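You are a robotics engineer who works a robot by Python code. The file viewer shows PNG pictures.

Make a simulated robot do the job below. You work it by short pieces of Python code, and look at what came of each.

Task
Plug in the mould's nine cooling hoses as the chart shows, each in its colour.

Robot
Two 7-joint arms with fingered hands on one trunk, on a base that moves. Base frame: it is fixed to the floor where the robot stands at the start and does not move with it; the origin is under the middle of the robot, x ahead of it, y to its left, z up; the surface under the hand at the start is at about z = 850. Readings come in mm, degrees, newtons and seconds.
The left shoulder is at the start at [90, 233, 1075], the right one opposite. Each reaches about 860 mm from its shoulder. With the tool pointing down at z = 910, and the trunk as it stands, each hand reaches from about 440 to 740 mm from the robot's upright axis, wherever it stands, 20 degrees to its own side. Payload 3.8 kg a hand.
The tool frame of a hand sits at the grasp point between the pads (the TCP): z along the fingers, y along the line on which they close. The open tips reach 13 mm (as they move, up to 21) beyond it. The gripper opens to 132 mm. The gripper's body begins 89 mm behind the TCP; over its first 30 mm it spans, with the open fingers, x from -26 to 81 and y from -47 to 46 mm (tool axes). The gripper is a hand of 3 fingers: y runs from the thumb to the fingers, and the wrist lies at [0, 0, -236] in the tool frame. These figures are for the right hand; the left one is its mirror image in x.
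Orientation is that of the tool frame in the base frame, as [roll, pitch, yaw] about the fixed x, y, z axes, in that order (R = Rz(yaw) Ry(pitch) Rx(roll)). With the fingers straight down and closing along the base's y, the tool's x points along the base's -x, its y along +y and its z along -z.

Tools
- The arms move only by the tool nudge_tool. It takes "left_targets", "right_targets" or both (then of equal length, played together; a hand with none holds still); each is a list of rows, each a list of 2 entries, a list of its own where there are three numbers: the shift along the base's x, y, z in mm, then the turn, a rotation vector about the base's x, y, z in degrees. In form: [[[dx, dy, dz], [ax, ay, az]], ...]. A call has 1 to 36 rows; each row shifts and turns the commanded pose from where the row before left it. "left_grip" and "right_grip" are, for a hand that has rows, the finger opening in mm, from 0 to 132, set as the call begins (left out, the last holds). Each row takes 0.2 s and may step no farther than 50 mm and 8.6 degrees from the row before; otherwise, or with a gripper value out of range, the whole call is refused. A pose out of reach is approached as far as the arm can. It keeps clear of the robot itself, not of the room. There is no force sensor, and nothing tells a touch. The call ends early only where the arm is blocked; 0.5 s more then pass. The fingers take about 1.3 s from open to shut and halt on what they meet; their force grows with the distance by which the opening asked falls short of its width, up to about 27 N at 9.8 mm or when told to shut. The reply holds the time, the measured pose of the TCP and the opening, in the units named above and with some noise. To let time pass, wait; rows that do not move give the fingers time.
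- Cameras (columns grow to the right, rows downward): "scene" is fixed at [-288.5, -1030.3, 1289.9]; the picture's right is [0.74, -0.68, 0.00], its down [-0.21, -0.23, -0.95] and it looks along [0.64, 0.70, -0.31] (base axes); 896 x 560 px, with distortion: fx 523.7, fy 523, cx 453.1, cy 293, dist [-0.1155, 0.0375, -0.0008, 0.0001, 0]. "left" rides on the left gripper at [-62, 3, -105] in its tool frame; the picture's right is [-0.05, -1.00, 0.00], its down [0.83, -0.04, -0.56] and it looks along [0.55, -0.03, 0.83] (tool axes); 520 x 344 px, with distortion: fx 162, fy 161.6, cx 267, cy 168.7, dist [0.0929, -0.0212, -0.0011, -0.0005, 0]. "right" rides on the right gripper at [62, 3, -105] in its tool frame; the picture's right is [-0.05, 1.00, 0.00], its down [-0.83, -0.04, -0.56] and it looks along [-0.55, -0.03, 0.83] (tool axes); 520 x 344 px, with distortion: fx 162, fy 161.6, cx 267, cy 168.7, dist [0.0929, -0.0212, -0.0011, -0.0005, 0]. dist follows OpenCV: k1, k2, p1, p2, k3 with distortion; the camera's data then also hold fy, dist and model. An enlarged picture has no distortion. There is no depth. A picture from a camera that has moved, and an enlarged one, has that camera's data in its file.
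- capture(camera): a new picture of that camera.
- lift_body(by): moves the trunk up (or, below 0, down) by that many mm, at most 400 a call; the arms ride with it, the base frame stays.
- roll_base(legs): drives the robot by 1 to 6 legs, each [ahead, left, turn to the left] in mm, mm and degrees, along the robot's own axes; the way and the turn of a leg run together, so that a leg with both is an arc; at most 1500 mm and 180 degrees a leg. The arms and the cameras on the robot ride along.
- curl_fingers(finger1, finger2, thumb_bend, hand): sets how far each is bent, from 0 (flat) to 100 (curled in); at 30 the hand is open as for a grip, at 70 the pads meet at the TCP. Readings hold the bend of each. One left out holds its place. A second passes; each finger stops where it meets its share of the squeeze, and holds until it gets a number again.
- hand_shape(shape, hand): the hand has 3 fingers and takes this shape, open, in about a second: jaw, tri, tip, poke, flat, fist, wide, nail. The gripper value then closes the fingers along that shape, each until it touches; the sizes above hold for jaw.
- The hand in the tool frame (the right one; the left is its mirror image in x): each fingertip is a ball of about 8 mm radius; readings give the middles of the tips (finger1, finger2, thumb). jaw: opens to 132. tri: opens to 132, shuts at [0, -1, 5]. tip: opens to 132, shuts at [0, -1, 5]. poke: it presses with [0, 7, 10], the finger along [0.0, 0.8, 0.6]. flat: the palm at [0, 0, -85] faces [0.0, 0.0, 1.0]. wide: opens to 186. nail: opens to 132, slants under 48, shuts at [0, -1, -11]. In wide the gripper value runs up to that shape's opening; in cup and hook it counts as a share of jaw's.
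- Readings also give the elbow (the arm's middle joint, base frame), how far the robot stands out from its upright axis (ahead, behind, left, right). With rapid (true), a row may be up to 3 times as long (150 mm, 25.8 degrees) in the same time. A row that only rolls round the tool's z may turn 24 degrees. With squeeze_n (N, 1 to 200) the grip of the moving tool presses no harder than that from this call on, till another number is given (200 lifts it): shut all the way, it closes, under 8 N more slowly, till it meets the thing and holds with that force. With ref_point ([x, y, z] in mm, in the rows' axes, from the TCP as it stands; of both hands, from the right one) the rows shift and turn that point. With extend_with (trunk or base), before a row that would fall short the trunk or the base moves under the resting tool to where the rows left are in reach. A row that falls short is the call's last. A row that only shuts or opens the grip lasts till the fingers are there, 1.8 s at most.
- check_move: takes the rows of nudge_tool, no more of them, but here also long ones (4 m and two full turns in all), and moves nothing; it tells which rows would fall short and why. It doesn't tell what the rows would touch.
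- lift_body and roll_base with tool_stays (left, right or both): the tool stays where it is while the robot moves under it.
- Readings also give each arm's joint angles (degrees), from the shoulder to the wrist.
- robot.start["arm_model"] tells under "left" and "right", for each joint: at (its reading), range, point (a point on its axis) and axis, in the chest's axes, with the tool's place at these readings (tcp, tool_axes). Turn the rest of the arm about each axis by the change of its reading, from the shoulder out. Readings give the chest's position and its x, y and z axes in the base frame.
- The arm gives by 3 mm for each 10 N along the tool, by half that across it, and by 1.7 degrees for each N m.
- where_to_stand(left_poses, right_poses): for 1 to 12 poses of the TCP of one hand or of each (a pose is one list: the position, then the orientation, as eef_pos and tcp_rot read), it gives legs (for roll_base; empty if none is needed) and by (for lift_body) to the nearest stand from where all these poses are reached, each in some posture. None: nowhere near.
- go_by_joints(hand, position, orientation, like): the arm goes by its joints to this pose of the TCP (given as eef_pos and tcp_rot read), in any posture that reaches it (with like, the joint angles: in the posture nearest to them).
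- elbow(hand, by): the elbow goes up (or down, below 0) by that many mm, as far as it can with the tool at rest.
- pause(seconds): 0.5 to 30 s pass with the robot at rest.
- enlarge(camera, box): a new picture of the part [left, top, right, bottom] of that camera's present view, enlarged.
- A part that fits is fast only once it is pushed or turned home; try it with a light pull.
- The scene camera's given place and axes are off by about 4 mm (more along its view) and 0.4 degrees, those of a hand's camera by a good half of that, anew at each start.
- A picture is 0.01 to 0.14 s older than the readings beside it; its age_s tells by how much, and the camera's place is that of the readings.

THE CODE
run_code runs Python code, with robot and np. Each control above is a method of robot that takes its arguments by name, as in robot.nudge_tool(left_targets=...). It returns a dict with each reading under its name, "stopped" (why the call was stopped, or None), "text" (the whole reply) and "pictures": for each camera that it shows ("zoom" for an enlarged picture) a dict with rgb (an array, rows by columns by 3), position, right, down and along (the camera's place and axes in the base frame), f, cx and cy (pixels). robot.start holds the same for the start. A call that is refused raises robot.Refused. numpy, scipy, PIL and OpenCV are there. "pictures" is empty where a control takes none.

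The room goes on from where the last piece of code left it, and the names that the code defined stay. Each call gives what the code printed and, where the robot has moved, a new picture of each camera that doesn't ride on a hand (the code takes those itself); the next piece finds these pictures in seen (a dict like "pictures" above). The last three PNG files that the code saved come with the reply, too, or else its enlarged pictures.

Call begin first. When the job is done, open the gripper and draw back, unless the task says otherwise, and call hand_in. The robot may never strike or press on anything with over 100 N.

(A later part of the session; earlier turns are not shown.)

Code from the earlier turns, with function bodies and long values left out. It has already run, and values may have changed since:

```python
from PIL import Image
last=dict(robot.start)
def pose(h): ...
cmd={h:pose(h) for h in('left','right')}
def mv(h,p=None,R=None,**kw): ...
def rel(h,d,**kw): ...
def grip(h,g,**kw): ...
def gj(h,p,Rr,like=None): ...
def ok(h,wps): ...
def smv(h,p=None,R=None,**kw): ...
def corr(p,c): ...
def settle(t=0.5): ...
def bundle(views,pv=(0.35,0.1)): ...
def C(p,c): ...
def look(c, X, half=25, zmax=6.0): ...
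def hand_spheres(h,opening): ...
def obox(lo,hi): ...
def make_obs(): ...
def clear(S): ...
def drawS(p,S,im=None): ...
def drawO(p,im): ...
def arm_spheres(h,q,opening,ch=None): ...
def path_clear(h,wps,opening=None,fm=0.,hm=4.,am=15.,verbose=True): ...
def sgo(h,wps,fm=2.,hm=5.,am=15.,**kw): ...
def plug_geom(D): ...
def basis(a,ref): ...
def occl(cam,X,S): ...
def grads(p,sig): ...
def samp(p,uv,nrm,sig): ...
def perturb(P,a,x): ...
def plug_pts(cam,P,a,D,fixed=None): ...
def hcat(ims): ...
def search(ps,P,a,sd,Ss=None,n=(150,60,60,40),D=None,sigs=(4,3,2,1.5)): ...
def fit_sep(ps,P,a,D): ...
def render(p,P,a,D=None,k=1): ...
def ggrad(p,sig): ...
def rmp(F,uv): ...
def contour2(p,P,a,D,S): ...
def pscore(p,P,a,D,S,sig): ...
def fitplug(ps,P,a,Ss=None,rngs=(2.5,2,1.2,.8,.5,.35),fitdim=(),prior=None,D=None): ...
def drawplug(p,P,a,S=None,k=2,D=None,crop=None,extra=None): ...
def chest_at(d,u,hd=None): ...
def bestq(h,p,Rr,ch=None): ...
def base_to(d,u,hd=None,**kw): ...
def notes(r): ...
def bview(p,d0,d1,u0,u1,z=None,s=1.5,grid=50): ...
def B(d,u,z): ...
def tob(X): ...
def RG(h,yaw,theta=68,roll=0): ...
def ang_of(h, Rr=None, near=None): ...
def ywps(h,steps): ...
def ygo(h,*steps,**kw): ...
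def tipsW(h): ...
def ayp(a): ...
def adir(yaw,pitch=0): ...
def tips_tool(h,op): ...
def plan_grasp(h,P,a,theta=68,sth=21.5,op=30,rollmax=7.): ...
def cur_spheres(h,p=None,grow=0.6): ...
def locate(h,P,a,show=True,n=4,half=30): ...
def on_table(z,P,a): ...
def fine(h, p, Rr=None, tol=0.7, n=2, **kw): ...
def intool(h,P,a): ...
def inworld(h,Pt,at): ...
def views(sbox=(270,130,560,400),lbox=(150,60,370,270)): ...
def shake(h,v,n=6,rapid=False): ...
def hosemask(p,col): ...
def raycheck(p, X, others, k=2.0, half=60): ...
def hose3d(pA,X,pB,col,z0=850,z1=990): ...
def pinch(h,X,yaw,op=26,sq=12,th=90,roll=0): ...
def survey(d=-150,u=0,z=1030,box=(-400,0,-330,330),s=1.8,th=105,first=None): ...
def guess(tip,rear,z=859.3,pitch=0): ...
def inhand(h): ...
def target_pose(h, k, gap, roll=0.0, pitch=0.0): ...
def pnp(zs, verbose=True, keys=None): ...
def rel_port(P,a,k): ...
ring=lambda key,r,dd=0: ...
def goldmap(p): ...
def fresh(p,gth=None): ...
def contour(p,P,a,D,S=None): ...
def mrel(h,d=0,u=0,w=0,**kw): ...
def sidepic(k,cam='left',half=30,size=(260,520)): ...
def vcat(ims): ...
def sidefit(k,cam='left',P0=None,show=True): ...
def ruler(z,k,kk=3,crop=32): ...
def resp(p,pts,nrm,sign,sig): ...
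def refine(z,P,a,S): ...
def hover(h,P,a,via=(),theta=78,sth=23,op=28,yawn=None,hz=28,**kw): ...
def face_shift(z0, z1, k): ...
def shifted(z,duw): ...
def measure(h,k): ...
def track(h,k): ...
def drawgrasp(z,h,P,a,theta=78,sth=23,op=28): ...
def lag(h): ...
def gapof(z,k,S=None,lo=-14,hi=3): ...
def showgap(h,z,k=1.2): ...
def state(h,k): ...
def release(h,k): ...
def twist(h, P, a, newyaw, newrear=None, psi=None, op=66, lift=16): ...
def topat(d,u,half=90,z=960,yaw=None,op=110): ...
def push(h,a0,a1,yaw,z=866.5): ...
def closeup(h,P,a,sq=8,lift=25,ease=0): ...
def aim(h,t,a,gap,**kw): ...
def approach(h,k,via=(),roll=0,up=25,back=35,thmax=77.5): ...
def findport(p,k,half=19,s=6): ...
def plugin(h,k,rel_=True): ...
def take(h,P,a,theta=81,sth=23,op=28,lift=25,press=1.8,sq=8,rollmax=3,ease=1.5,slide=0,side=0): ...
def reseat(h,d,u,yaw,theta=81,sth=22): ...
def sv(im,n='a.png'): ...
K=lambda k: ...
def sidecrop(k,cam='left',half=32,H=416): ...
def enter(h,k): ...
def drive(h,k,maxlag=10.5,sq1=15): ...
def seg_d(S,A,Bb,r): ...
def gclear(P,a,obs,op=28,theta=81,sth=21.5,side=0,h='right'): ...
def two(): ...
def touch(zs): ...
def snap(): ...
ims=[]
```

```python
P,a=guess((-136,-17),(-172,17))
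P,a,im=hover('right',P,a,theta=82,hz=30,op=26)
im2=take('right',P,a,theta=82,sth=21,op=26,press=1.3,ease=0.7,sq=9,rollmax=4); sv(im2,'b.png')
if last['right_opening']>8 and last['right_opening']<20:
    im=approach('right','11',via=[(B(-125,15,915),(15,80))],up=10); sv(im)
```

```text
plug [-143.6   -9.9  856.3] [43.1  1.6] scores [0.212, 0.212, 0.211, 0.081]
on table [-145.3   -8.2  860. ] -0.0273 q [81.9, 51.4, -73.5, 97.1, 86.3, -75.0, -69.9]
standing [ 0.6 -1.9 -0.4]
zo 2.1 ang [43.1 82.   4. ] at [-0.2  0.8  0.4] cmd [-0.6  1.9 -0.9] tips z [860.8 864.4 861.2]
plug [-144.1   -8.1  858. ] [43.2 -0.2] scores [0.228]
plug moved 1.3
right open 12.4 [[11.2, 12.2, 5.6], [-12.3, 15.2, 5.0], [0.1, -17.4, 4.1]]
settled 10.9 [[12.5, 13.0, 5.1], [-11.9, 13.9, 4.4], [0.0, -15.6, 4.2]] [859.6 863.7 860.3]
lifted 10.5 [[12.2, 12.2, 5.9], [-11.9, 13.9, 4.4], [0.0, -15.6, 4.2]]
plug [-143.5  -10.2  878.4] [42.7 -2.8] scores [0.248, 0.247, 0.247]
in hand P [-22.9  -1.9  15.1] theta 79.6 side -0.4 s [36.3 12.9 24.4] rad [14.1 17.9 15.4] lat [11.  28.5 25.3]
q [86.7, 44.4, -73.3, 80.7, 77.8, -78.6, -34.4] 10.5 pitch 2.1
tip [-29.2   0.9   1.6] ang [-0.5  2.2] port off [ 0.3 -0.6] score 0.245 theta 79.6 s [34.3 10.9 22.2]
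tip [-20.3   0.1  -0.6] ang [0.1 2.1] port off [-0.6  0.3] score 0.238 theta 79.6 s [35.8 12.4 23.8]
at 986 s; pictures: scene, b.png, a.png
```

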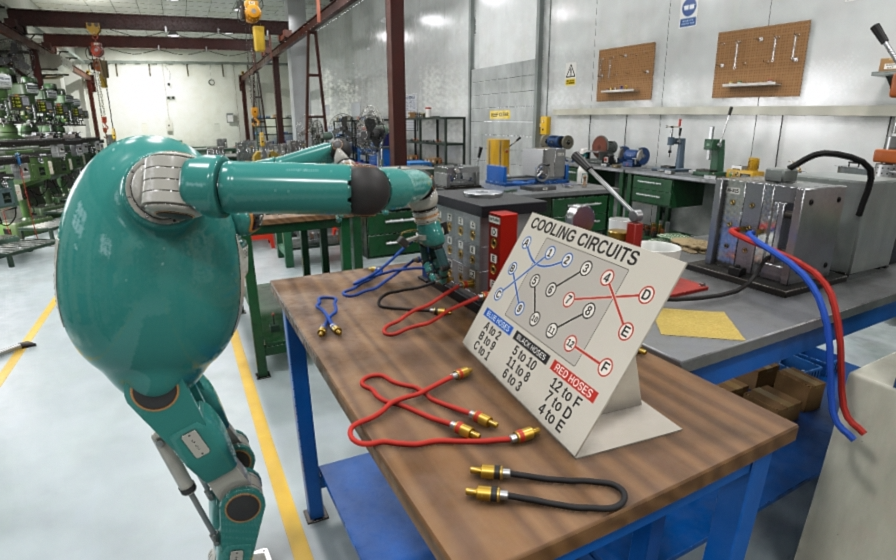

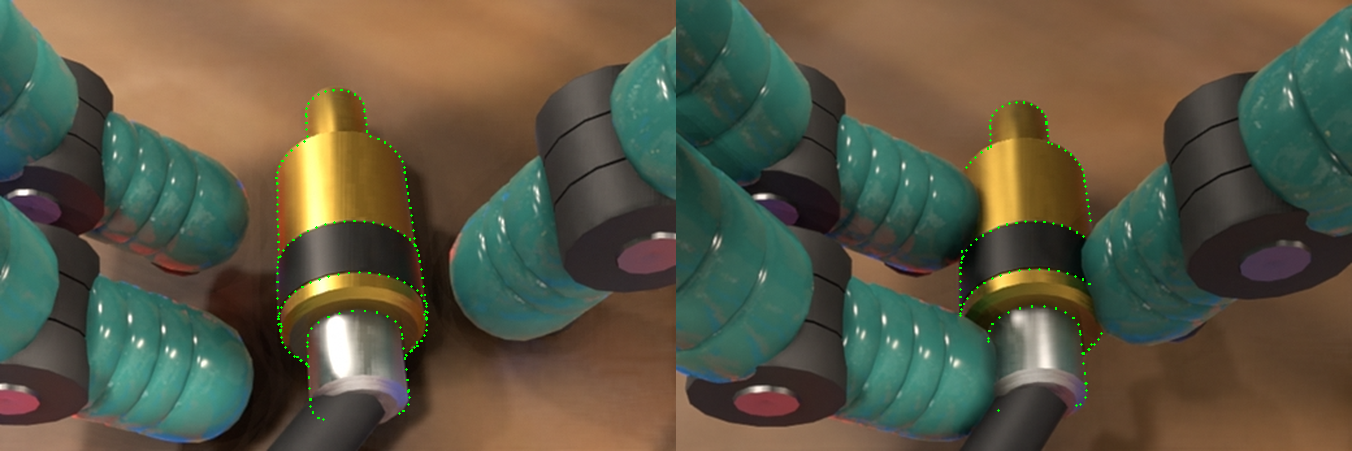

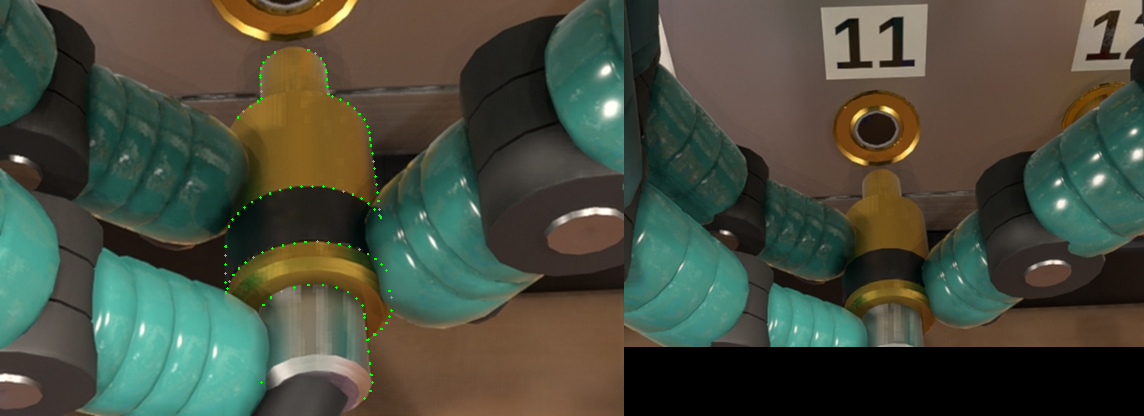

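```python
im=plugin('right','11'); sv(im)
```

```text
track tip [-3.5 -0.2 -1. ] ang [0.1 2. ] match 0.98
track tip [7.4 0.1 0.4] ang [0.1 2. ] match 0.94
  gap -7.3 tilt [ 0.9 -1.9] 0.229 lag [ 0.6 -1.1 -1.7] open 10.1
track tip [ 9.5 -0.5  0.1] ang [0.2 1.8] match 0.94
  gap -5.8 tilt [ 0. -2.] 0.24 lag [ 1.8  2.3 -2.1] open 10.1
right open 9.8 [[12.2, 12.2, 5.9], [-11.8, 12.4, 4.4], [-0.4, -14.1, 3.8]]
track tip [10.5 -0.7  1.5] ang [0.1 1.8] match 0.9
  gap -5.4 tilt [-0.2 -3. ] 0.24 lag [ 3.8  0.9 -1.9] open 9.7
track tip [12.  -1.1  1.4] ang [0.2 1.6] match 0.86
  gap -4.6 tilt [-0.9 -3. ] 0.246 lag [ 4.3  1.4 -2.4] open 9.7
track tip [15.4 -1.2  2.2] ang [0.3 1.7] match 0.77
  gap -1.6 tilt [-0.9 -4. ] 0.234 lag [ 3.3  1.9 -1.6] open 9.7
track tip [16.  -1.2  2.2] ang [0.3 1.6] match 0.75
  gap -1.2 tilt [-1.  -3.7] 0.243 lag [ 5.   1.2 -2.3] open 9.7
track tip [15.1 -0.   2.9] ang [0.2 2.2] match 0.79
  gap -1.0 tilt [ 0.  -4.4] 0.244 lag [-4.2  1.2 -2.6] open 9.8
pull: moved [-0.2  0.5 -0.2]
right open 27.8 [[12.2, 22.3, 7.1], [-12.3, 22.9, 4.9], [0.1, -23.2, 3.7]]
SEATED gap -1.7 [-0.6 -3. ] 0.225 match 0.89
at 999 s; pictures: scene, a.png
```

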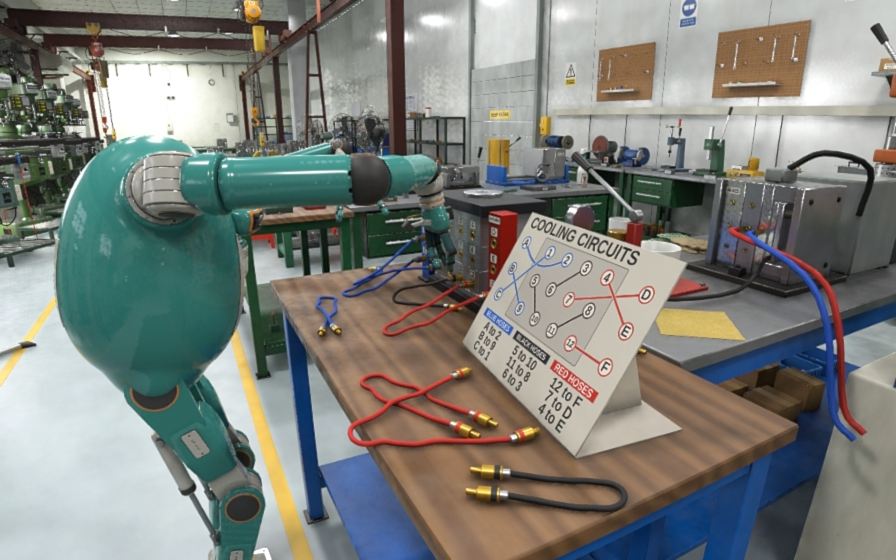

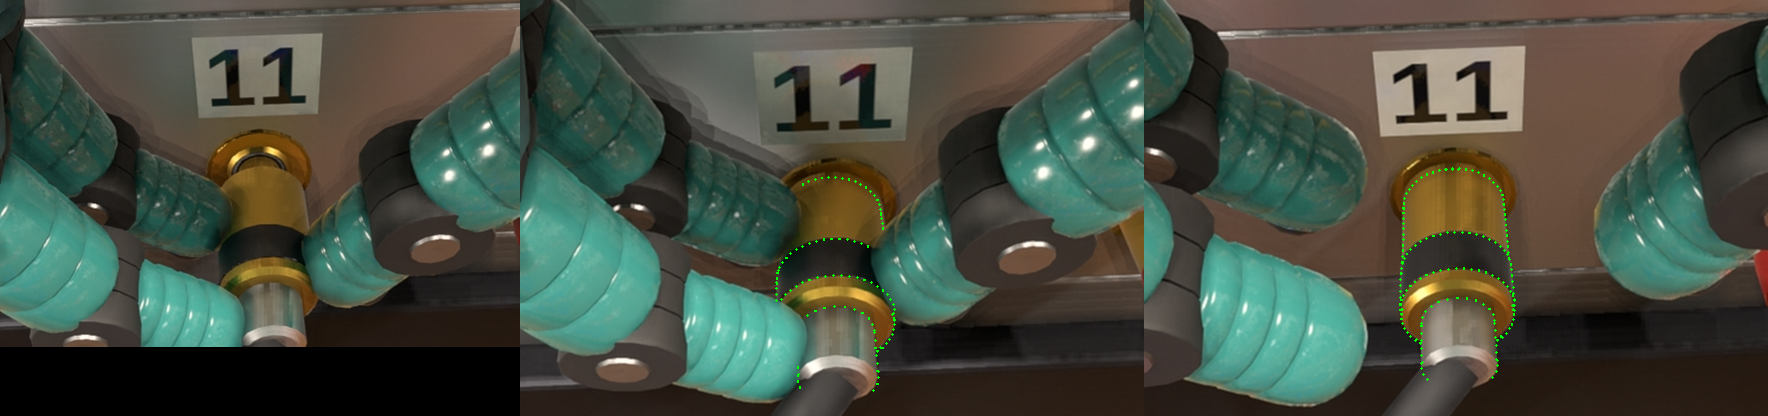

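```python
ygo('right',(B(-110,30,1000),(0,85)),quiet=True)
sv(hcat([sidecrop('11'),Image.fromarray(look('left',B(-110,40,880),80)['rgb']).rotate(180).resize((624,416))]),'b.png')
p=topat(-130,40,half=125,yaw=0,z=1000)
```

```text
right open 107.6 [[12.4, 63.0, 4.9], [-12.3, 63.4, 5.5], [0.3, -63.8, 3.3]]
at 1003 s; pictures: scene, b.png, a.png
```

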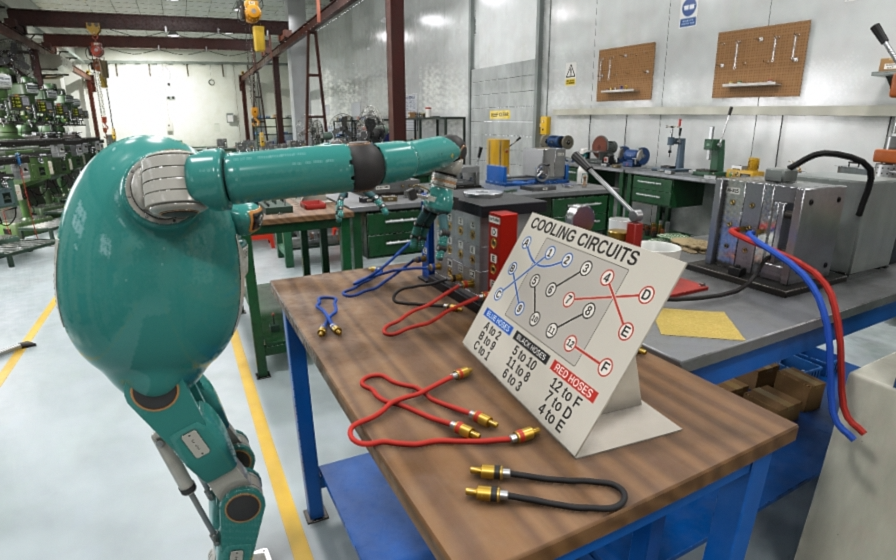

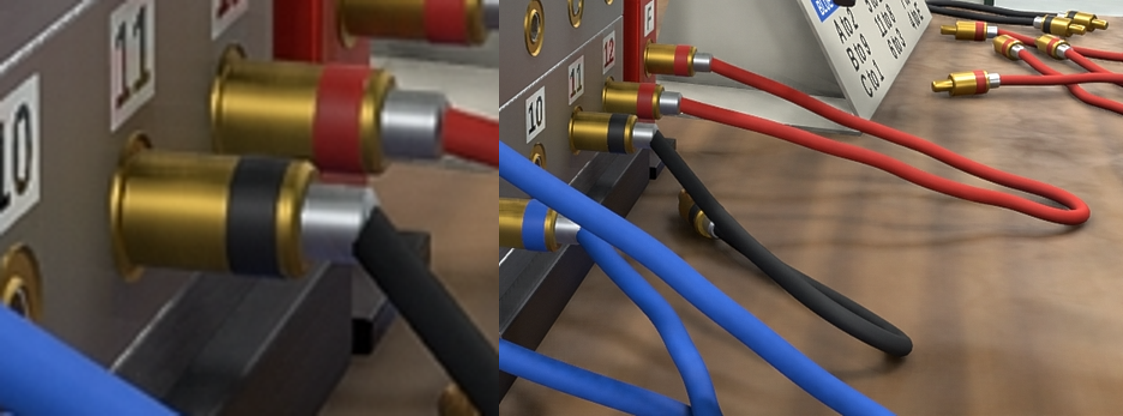

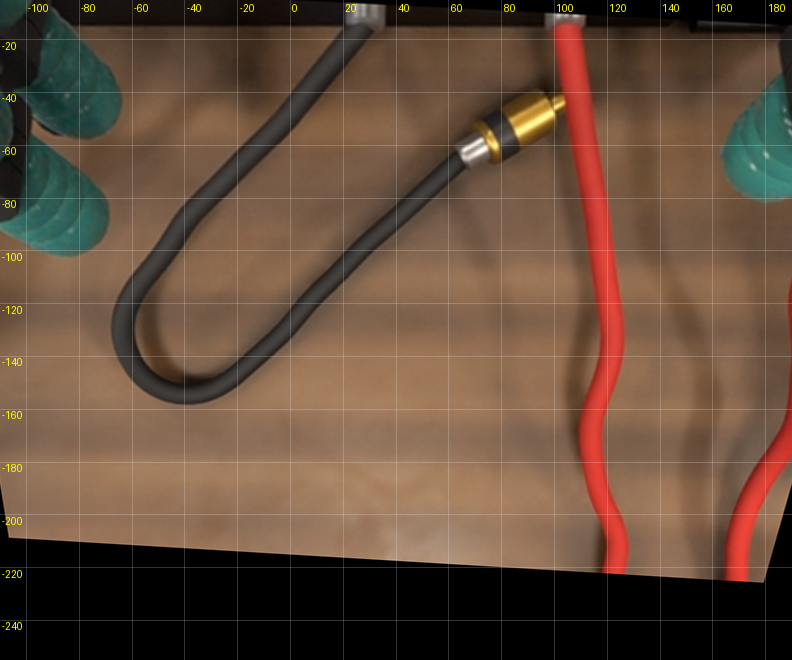

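```python
pS=look('scene',B(-100,10,875),70); pL=look('left',B(-110,20,880),70)
for X in ((-72,57),(-85,42),(-100,24),(-115,8),(-135,-8),(-152,-35),(-145,-56),(-128,-64),(-105,-53),(-80,-33),(-55,-3)):
    print('--',X); X=B(*X,859); c=hose3d(p,X,pS,'black',z1=915)
sv(hcat([Image.fromarray(pS['rgb']),Image.fromarray(pL['rgb']).rotate(180)]),'b.png')
```

```text
-- (-72, 57)
cand [-72.  57. 859.] width 6.0
cand [-82.7  53.1 908.8] width 7.5
cand [-83.9  52.7 914.2] width 0.5
-- (-85, 42)
cand [-84.5  42.1 856. ] width 4.0
cand [-93.7  41.  912.2] width 4.5
-- (-100, 24)
cand [-99.9  23.9 857.8] width 3.5
cand [-105.1   26.6  907.8] width 5.5
-- (-115, 8)
cand [-114.8    7.5  854.2] width 8.5
cand [-117.    13.1  903.2] width 4.5
-- (-135, -8)
cand [-135.1   -8.8  854.8] width 5.5
cand [-133.7   -1.1  897.8] width 5.5
-- (-152, -35)
cand [-152.6  -36.6  853.2] width 4.5
cand [-152.1  -35.3  858. ] width 2.0
cand [-150.   -29.4  878.8] width 10.5
-- (-145, -56)
cand [-144.7  -54.7  862.5] width 23.0
-- (-128, -64)
cand [-127.9  -57.3  875.8] width 7.5
-- (-105, -53)
cand [-107.   -44.4  883. ] width 6.0
-- (-80, -33)
cand [-85.8 -24.3 890.5] width 6.0
cand [-89.6 -18.5 911.2] width 5.5
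-- (-55, -3)
cand [-65.8   3.1 897.5] width 10.0
cand [-69.2   5.  909.2] width 10.5
at 1003 s; pictures: b.png
```

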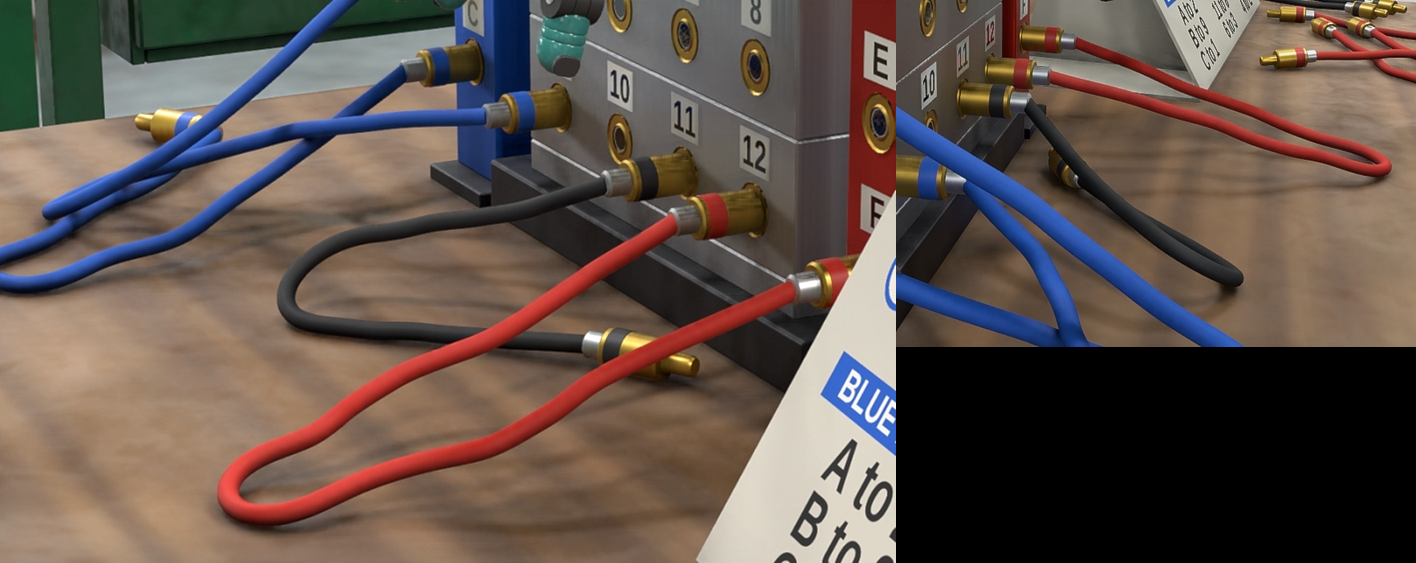

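```python
pR=p
ygo('right',(B(-170,190,1030),(-40,90)),quiet=True,grip=40)
print(ang_of('left'),last['left_joint angles'])
XL=B(-122,-54,878); RL=RG('left',-25,67,-20); pl=XL-RL@[0,0,4.5]
okk=ygo('left',(B(-170,-250,1060),(-55,60,-5)),(pl-RL[:,2]*110,(-25,67,-20)),(pl-RL[:,2]*45,(-25,67,-20)),grip=30,squeeze_n=200)
pL=look('left',XL,50)
for X in ((-145,-56),(-128,-64),(-105,-53),(-80,-33)):
    print('--',X); X=B(*X,859); c=hose3d(pR,X,pL,'black',z1=905)
S=hand_spheres('left',30)[[0,12,24]]
sv(hcat([drawS(pL,np.r_[np.c_[pl+S[:,:3]@RL.T,S[:,3]],[np.r_[XL,4]]]).rotate(180),Image.fromarray(look('scene',XL+[0,0,40],100)['rgb'])]))
```

```text
[-83.9  49.9   0.1] [61.1, 65.8, -32.5, 80.8, 112.0, -85.0, -148.9]
left [477.9  24.9 920. ] [158.7 -21.8 -31.7] e [-0.8 -4.4 -0.8] [ 0.1 -0.4  0.1] open 29.6 q [72.4, 35.4, -57.1, 93.3, 70.4, -68.0, -44.1]
-- (-145, -56)
cand [-144.9  -55.6  860. ] width 8.0
-- (-128, -64)
cand [-127.9  -59.4  870.5] width 10.0
-- (-105, -53)
cand [-106.6  -46.4  877.5] width 25.0
-- (-80, -33)
cand [-84.4 -26.3 883.2] width 31.5
at 1007 s; pictures: scene, a.png
```

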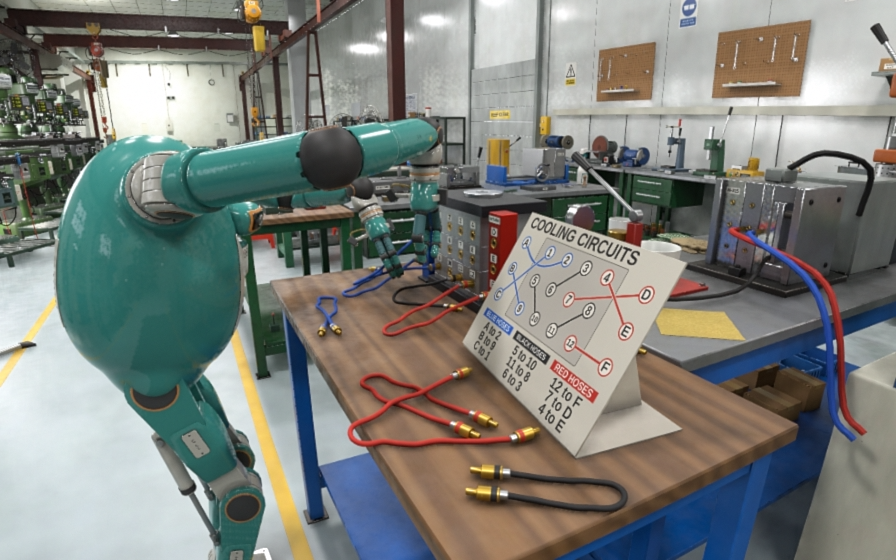

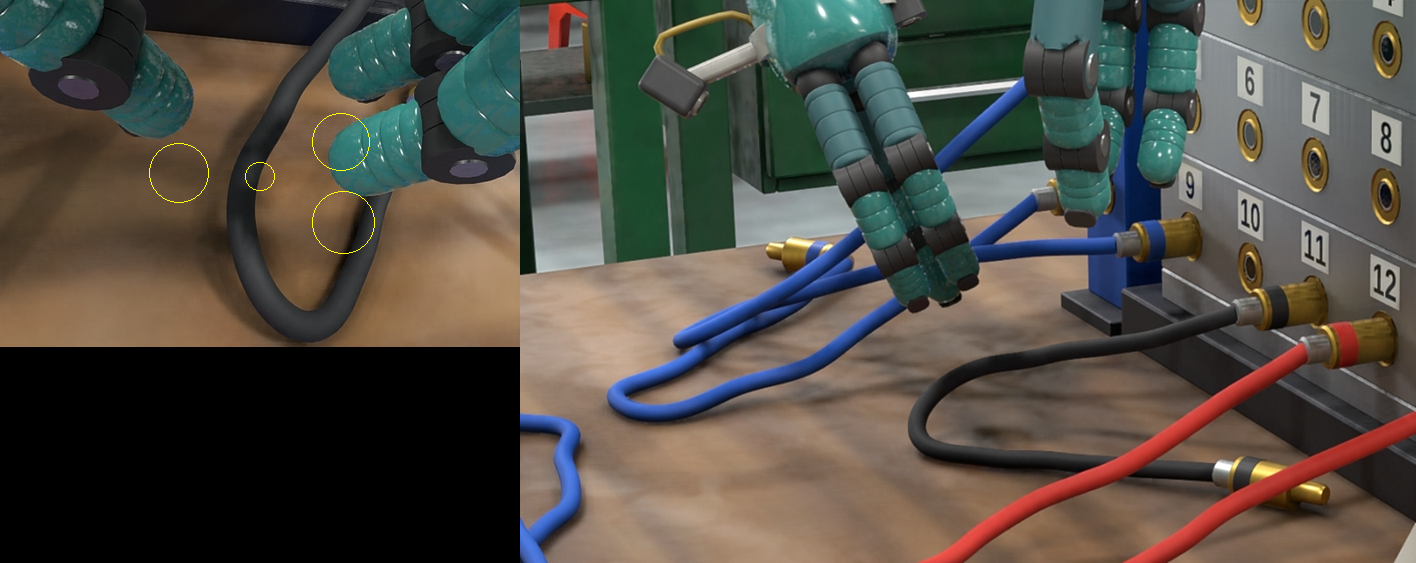

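```python
XL=B(-119,-55,873); pl=XL-RL@[0,0,2.5]
print(path_clear('left',[(pl,RL)],30,0,3,10))
mv('left',pl-RL[:,2]*15,step=10,quiet=True); fine('left',pl,step=6)
z1=look('left',XL,40); grip('left',0,squeeze_n=14); settle()
ygo('left',(B(-122,-62,895),(-35,70,-20)),(B(-120,-75,912),(-52,72,-20)),step=6,astep=4,quiet=True); settle()
print(last['left_opening'],last['left_fingertips'])
z2=look('left',pose('left')[0],60)
sv(hcat([vcat([Image.fromarray(z['rgb']).rotate(180).resize((420,280)) for z in(z1,z2)]),Image.fromarray(look('scene',B(-110,10,900),100)['rgb'])]))
```

```text
True
left open 0.0 [[-12.2, 7.4, 7.0], [11.8, 11.3, 6.4], [-0.5, -13.7, 5.5]]
0.0 [[-11.9, 5.1, 5.9], [12.1, 7.5, 5.5], [-0.3, -7.7, 3.1]]
at 1016 s; pictures: scene, a.png
```

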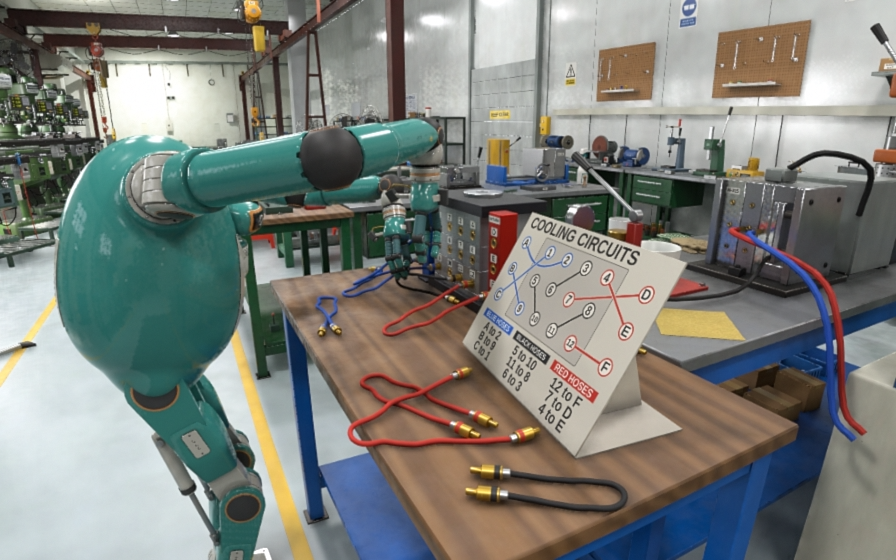

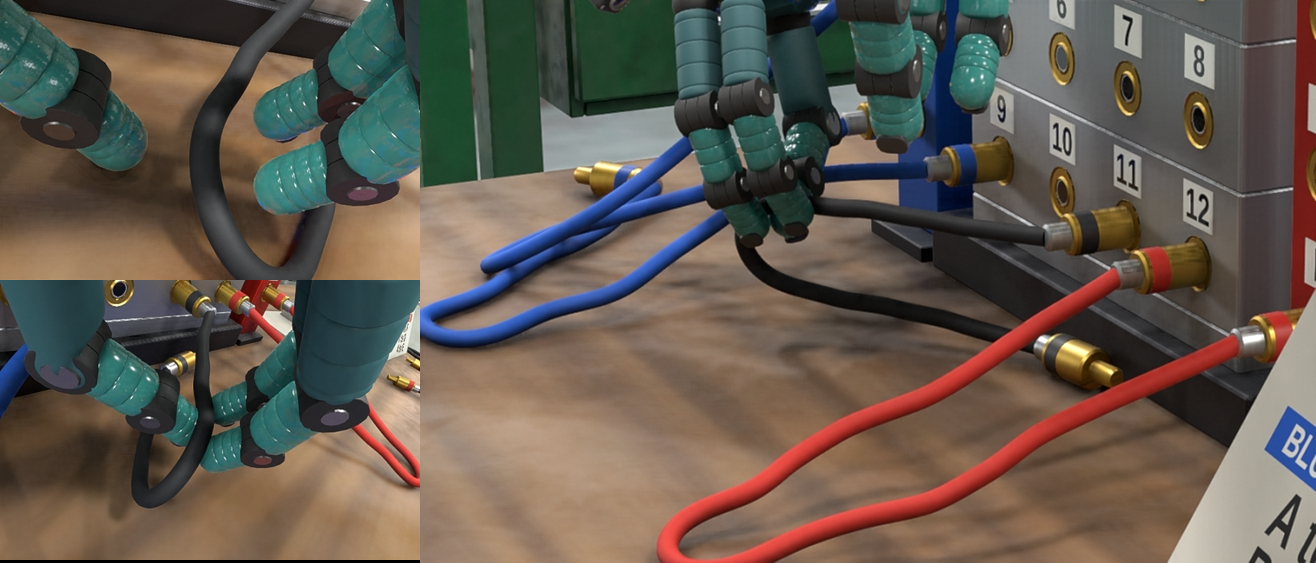

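```python
ims=[]
def snap(X=B(-100,0,885),half=85): ims.append(Image.fromarray(look('scene',X,half)['rgb']).resize((630,394)))
ygo('left',(B(-142,-50,908),(-40,70,-20)),(B(-143,-48,890),(-35,70,-20)),step=6,astep=4,quiet=True); snap()
ygo('left',(B(-130,-58,878),(-30,70,-20)),(B(-120,-66,873),(-30,70,-20)),step=5,astep=4,quiet=True,fm=0); snap()
grip('left',30,squeeze_n=200); rel('left',-cmd['left'][1][:,2]*50,step=12,quiet=True); snap()
sv(hcat(ims))
```

```text
left open 33.6 [[-12.1, 22.7, 4.8], [11.9, 23.2, 5.1], [0.3, -26.6, 4.2]]
at 1024 s; pictures: scene, a.png
```

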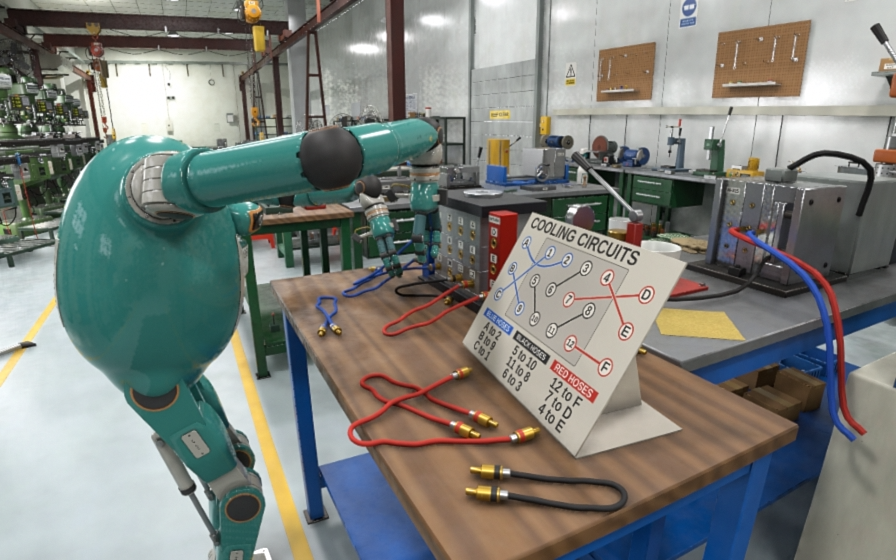

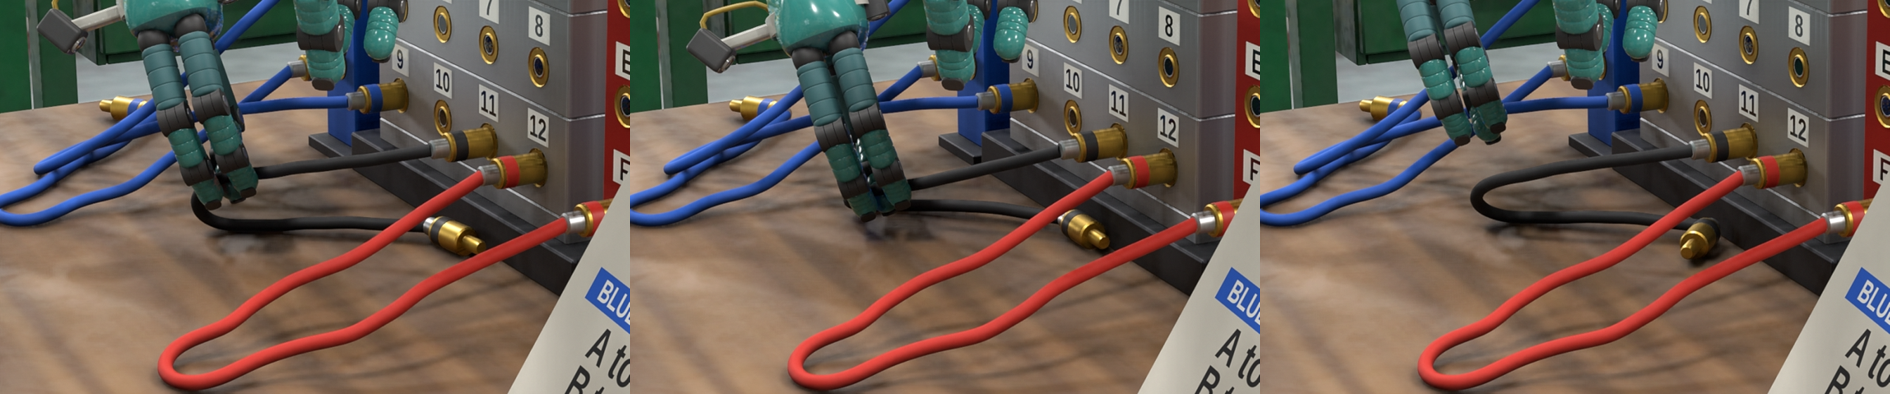

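```python
pL=look('left',B(-115,-40,875),55); pR=look('right',B(-100,0,875),80); pS=look('scene',B(-100,0,875),70)
bview(pL,-180,-20,-120,80,z=875,s=4,grid=20).save('a.png')
sv(hcat([Image.fromarray(pR['rgb']).rotate(180),Image.fromarray(pS['rgb'])]),'b.png')
```

```text
at 1024 s; pictures: a.png, b.png
```

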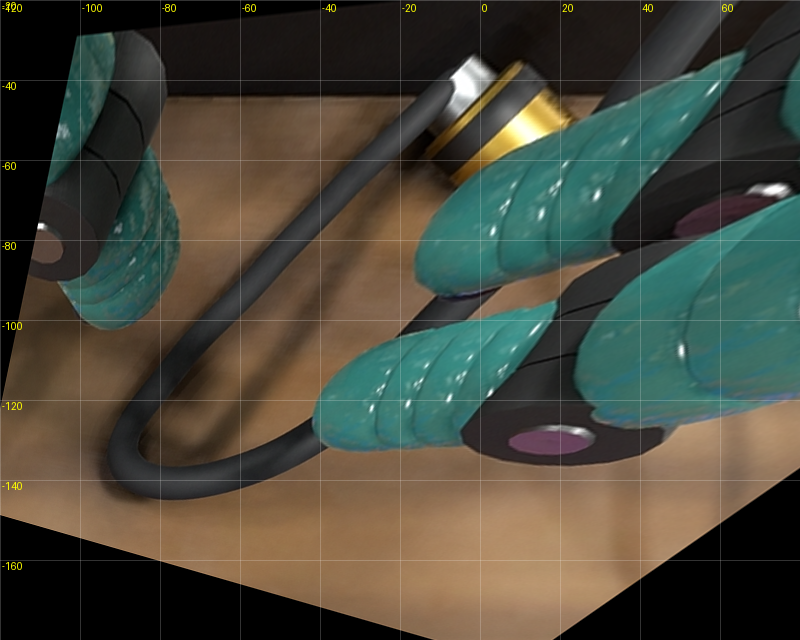

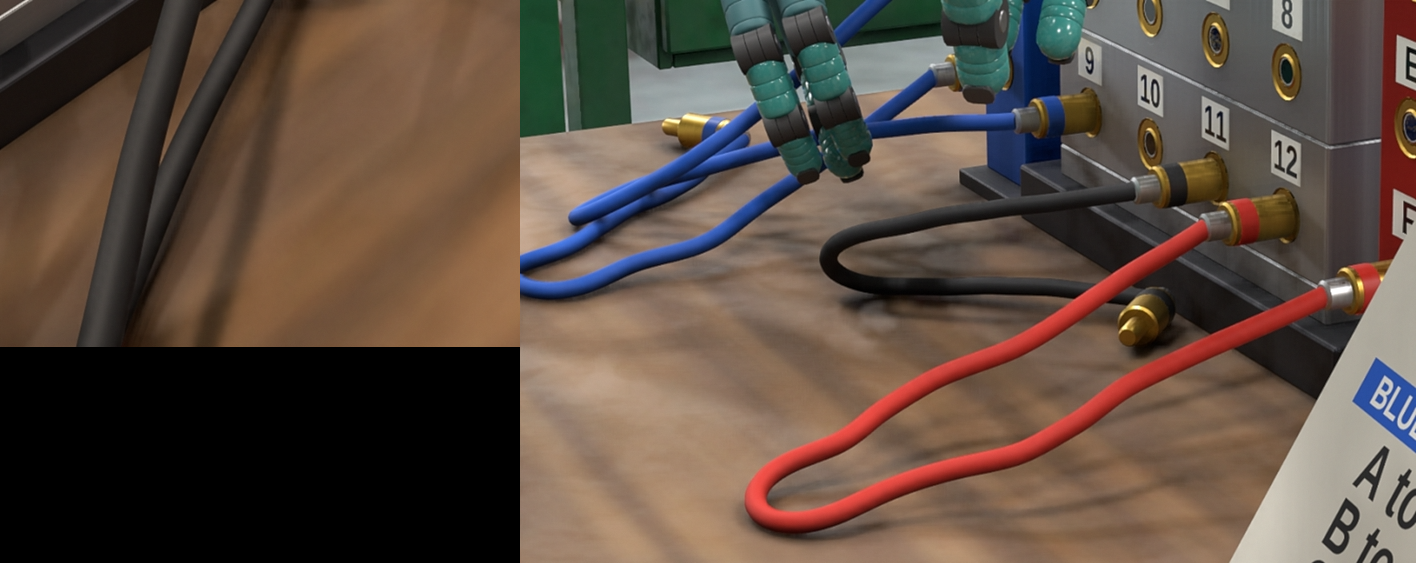

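```python
for X in ((-85,-47),(-100,-63),(-113,-77),(-128,-88),(-140,-80)):
    print('--',X); X=B(*X,875); c=hose3d(pL,X,pS,'black',z1=915)
```

```text
-- (-85, -47)
cand [-69.9 -32.8 859.8] width 5.5
cand [-96.2 -57.5 886.2] width 4.5
cand [-121.9  -81.8  912.2] width 2.5
-- (-100, -63)
cand [-79.8 -44.3 851.5] width 2.0
cand [-84.5 -48.7 857. ] width 6.0
cand [-106.   -68.6  882. ] width 4.0
cand [-124.3  -85.4  903.2] width 2.5
-- (-113, -77)
cand [-97.7 -63.2 854.5] width 6.0
cand [-115.2  -79.   878. ] width 4.0
cand [-134.3  -96.2  903.5] width 0.0
-- (-128, -88)
cand [-115.1  -75.9  854. ] width 7.0
cand [-126.6  -86.7  872.8] width 3.5
-- (-140, -80)
cand [-128.4  -65.3  852.2] width 1.5
at 1024 s; pictures: none, as the robot has not moved
```

```python
XL=B(-106,-69,877); angL=(-48,75,-20); RL=RG('left',*angL); pl=XL-RL@[0,0,0.5]
print(ygo('left',(pl-RL[:,2]*45,angL),quiet=True),path_clear('left',[(pl,RL)],30,0,3,10))
mv('left',pl-RL[:,2]*15,step=10,quiet=True); fine('left',pl,step=6)
z1=look('left',XL,40); grip('left',0,squeeze_n=10)
ims=[]
ygo('left',(B(-118,-65,915),(-45,75,-20)),(B(-130,-60,975),(-42,70,-20)),step=10,quiet=True); snap(B(-110,-20,940),110)
ygo('left',(B(-135,-55,1020),(-42,65,-20)),step=8,quiet=True); snap(B(-110,-20,950),110)
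ygo('left',(B(-138,-50,1045),(-42,65,-20)),step=8,quiet=True); settle(1); snap(B(-110,-20,960),110)
sv(hcat(ims)); sv(hcat([Image.fromarray(z1['rgb']).rotate(180),Image.fromarray(look('left',pose('left')[0],70)['rgb']).rotate(180)]),'b.png')
```

```text
True True
left open 0.0 [[-12.5, 3.1, 6.1], [11.3, 2.9, 6.1], [-0.2, -7.3, 5.4]]
at 1045 s; pictures: scene, a.png, b.png
```

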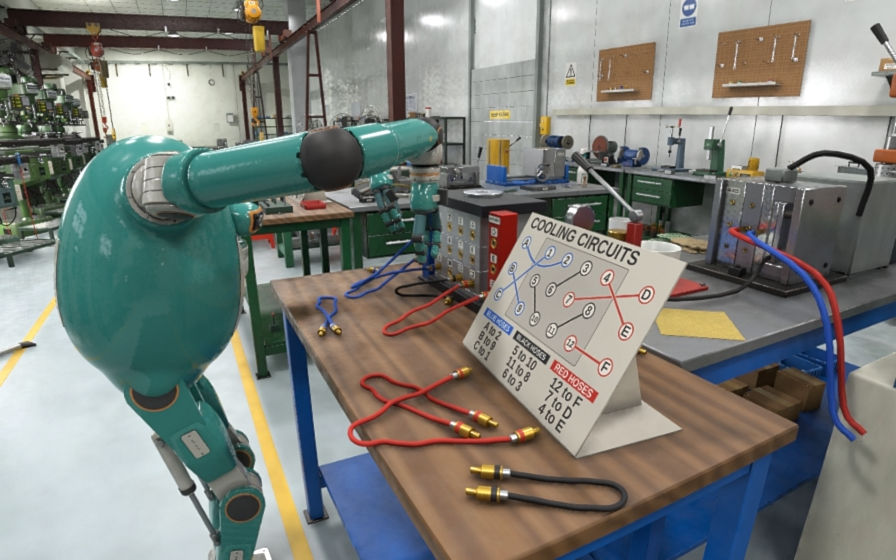

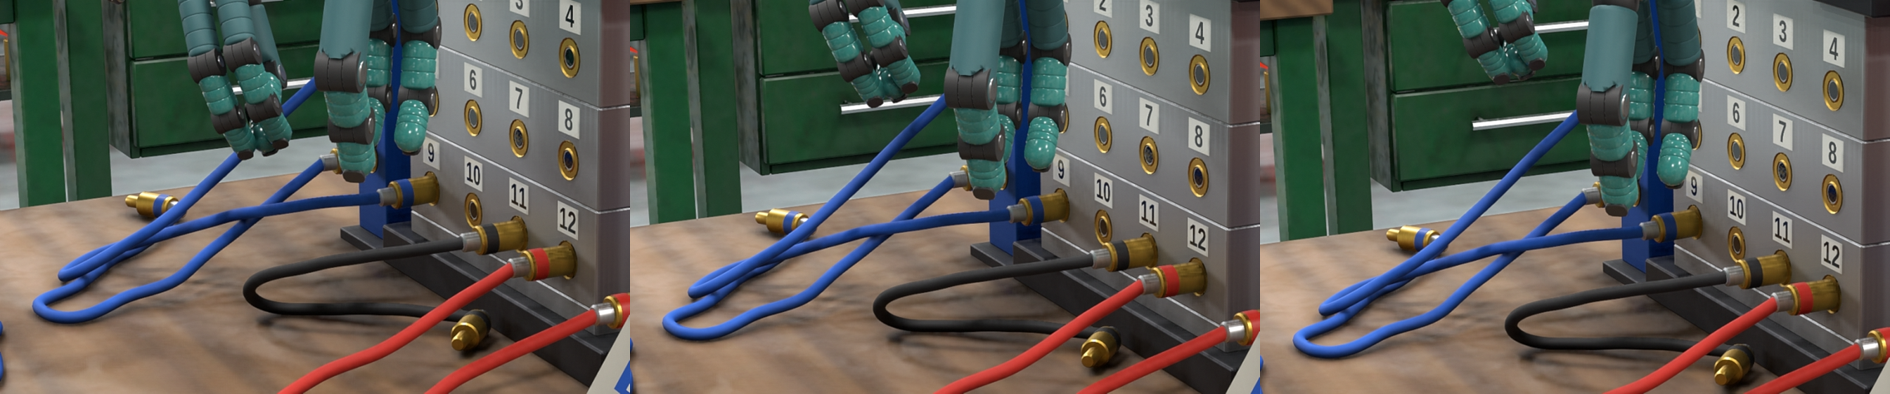

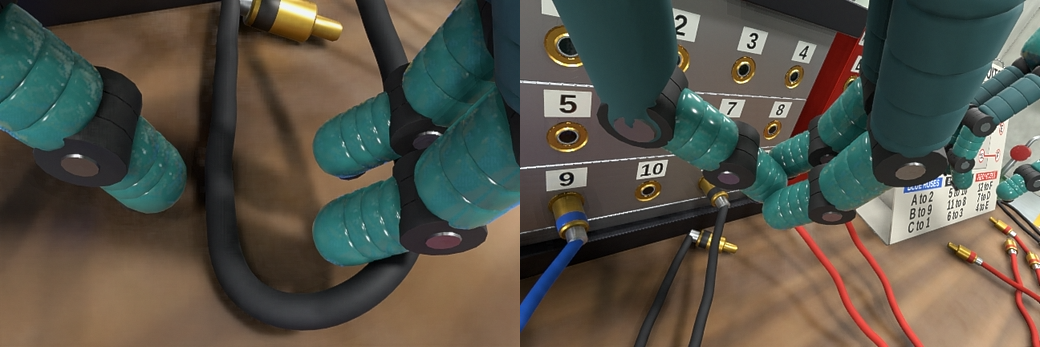

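```python
ygo('left',(B(-130,-85,950),(-48,80,-10)),grip=50,squeeze_n=200,quiet=True)
ygo('right',(B(-170,120,1000),(10,90)),quiet=True,grip=125); settle()
pL=look('left',B(-105,-60,875),55); pR=look('right',B(-105,-50,875),60)
bview(pL,-180,-20,-120,80,z=875,s=4,grid=20).save('a.png')
sv(hcat([Image.fromarray(pR['rgb']).rotate(180),bview(pR,-180,-20,-120,80,z=875,s=3,grid=20)]),'b.png')
print(tob(pL['position']),tob(pR['position']))
```

```text
[-174.4 -151.3 1040.5] [-227.8  126.6 1101.9]
at 1051 s; pictures: scene, a.png, b.png
```

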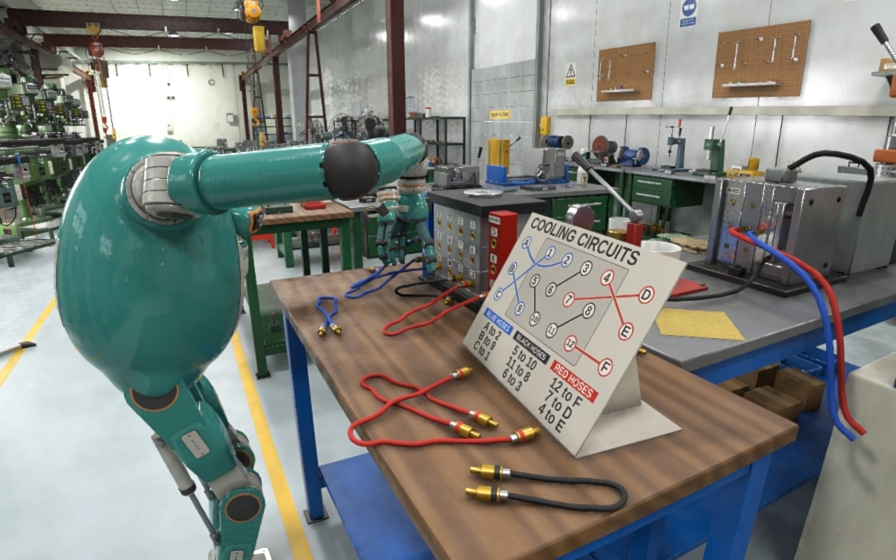

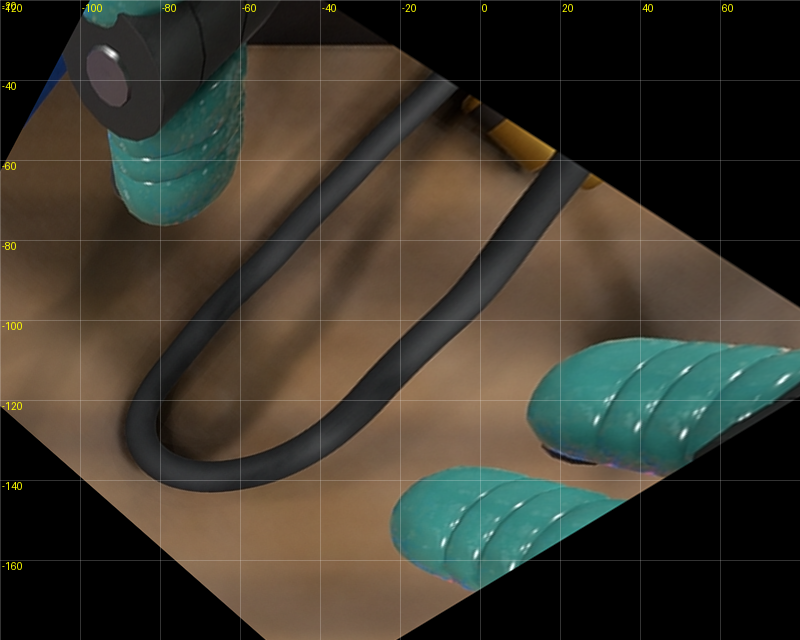

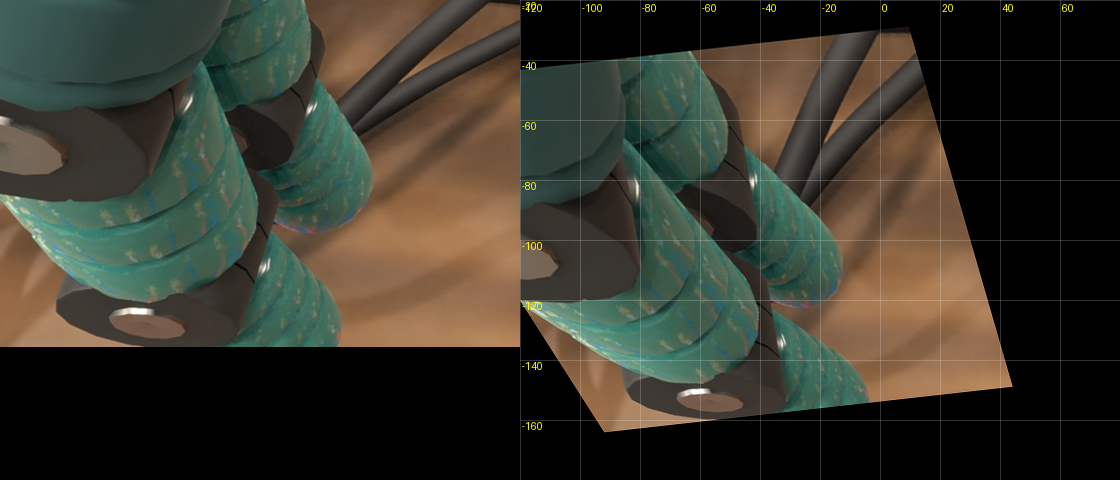

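```python
ygo('right',(B(-190,110,1000),(55,85)),quiet=True); settle()
pS=look('scene',B(-100,0,875),70); pR=look('right',B(-105,-40,875),60)
for X in ((-139,-65),(-130,-40),(-112,-21),(-95,-5),(-75,10)):
    print('--',X); X=B(*X,875); c=hose3d(pL,X,pS,'black',z1=915); print('  right:'); c=hose3d(pL,X,pR,'black',z1=915)
sv(hcat([Image.fromarray(pR['rgb']).rotate(180),Image.fromarray(pS['rgb'])]))
```

```text
-- (-139, -65)
cand [-134.9  -55.   855.8] width 0.5
cand [-139.2  -65.4  875.8] width 2.5
  right:
cand [-138.4  -63.6  872.2] width 5.5
-- (-130, -40)
cand [-128.1  -35.1  867.8] width 5.5
cand [-133.2  -47.9  886.8] width 3.5
  right:
cand [-132.6  -46.6  884.8] width 4.5
-- (-112, -21)
cand [-110.1  -17.1  870. ] width 5.0
cand [-118.5  -34.6  892.2] width 4.5
  right:
cand [-115.8  -28.9  885. ] width 2.0
cand [-117.3  -32.   889. ] width 3.0
cand [-118.7  -35.   892.8] width 0.5
-- (-95, -5)
cand [-90.4   3.4 865.5] width 0.0
cand [-93.7  -2.6 872.2] width 5.5
cand [-105.3  -24.   896.5] width 4.0
  right:
cand [-102.4  -18.7  890.5] width 9.0
cand [-105.6  -24.5  897. ] width 0.0
-- (-75, 10)
cand [-73.8  11.9 873. ] width 5.0
cand [-90.3 -14.9 900.5] width 4.0
  right:
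cand [-82.5  -2.2 887.5] width 4.0
cand [-88.7 -12.2 897.8] width 4.5
at 1053 s; pictures: scene, a.png
```

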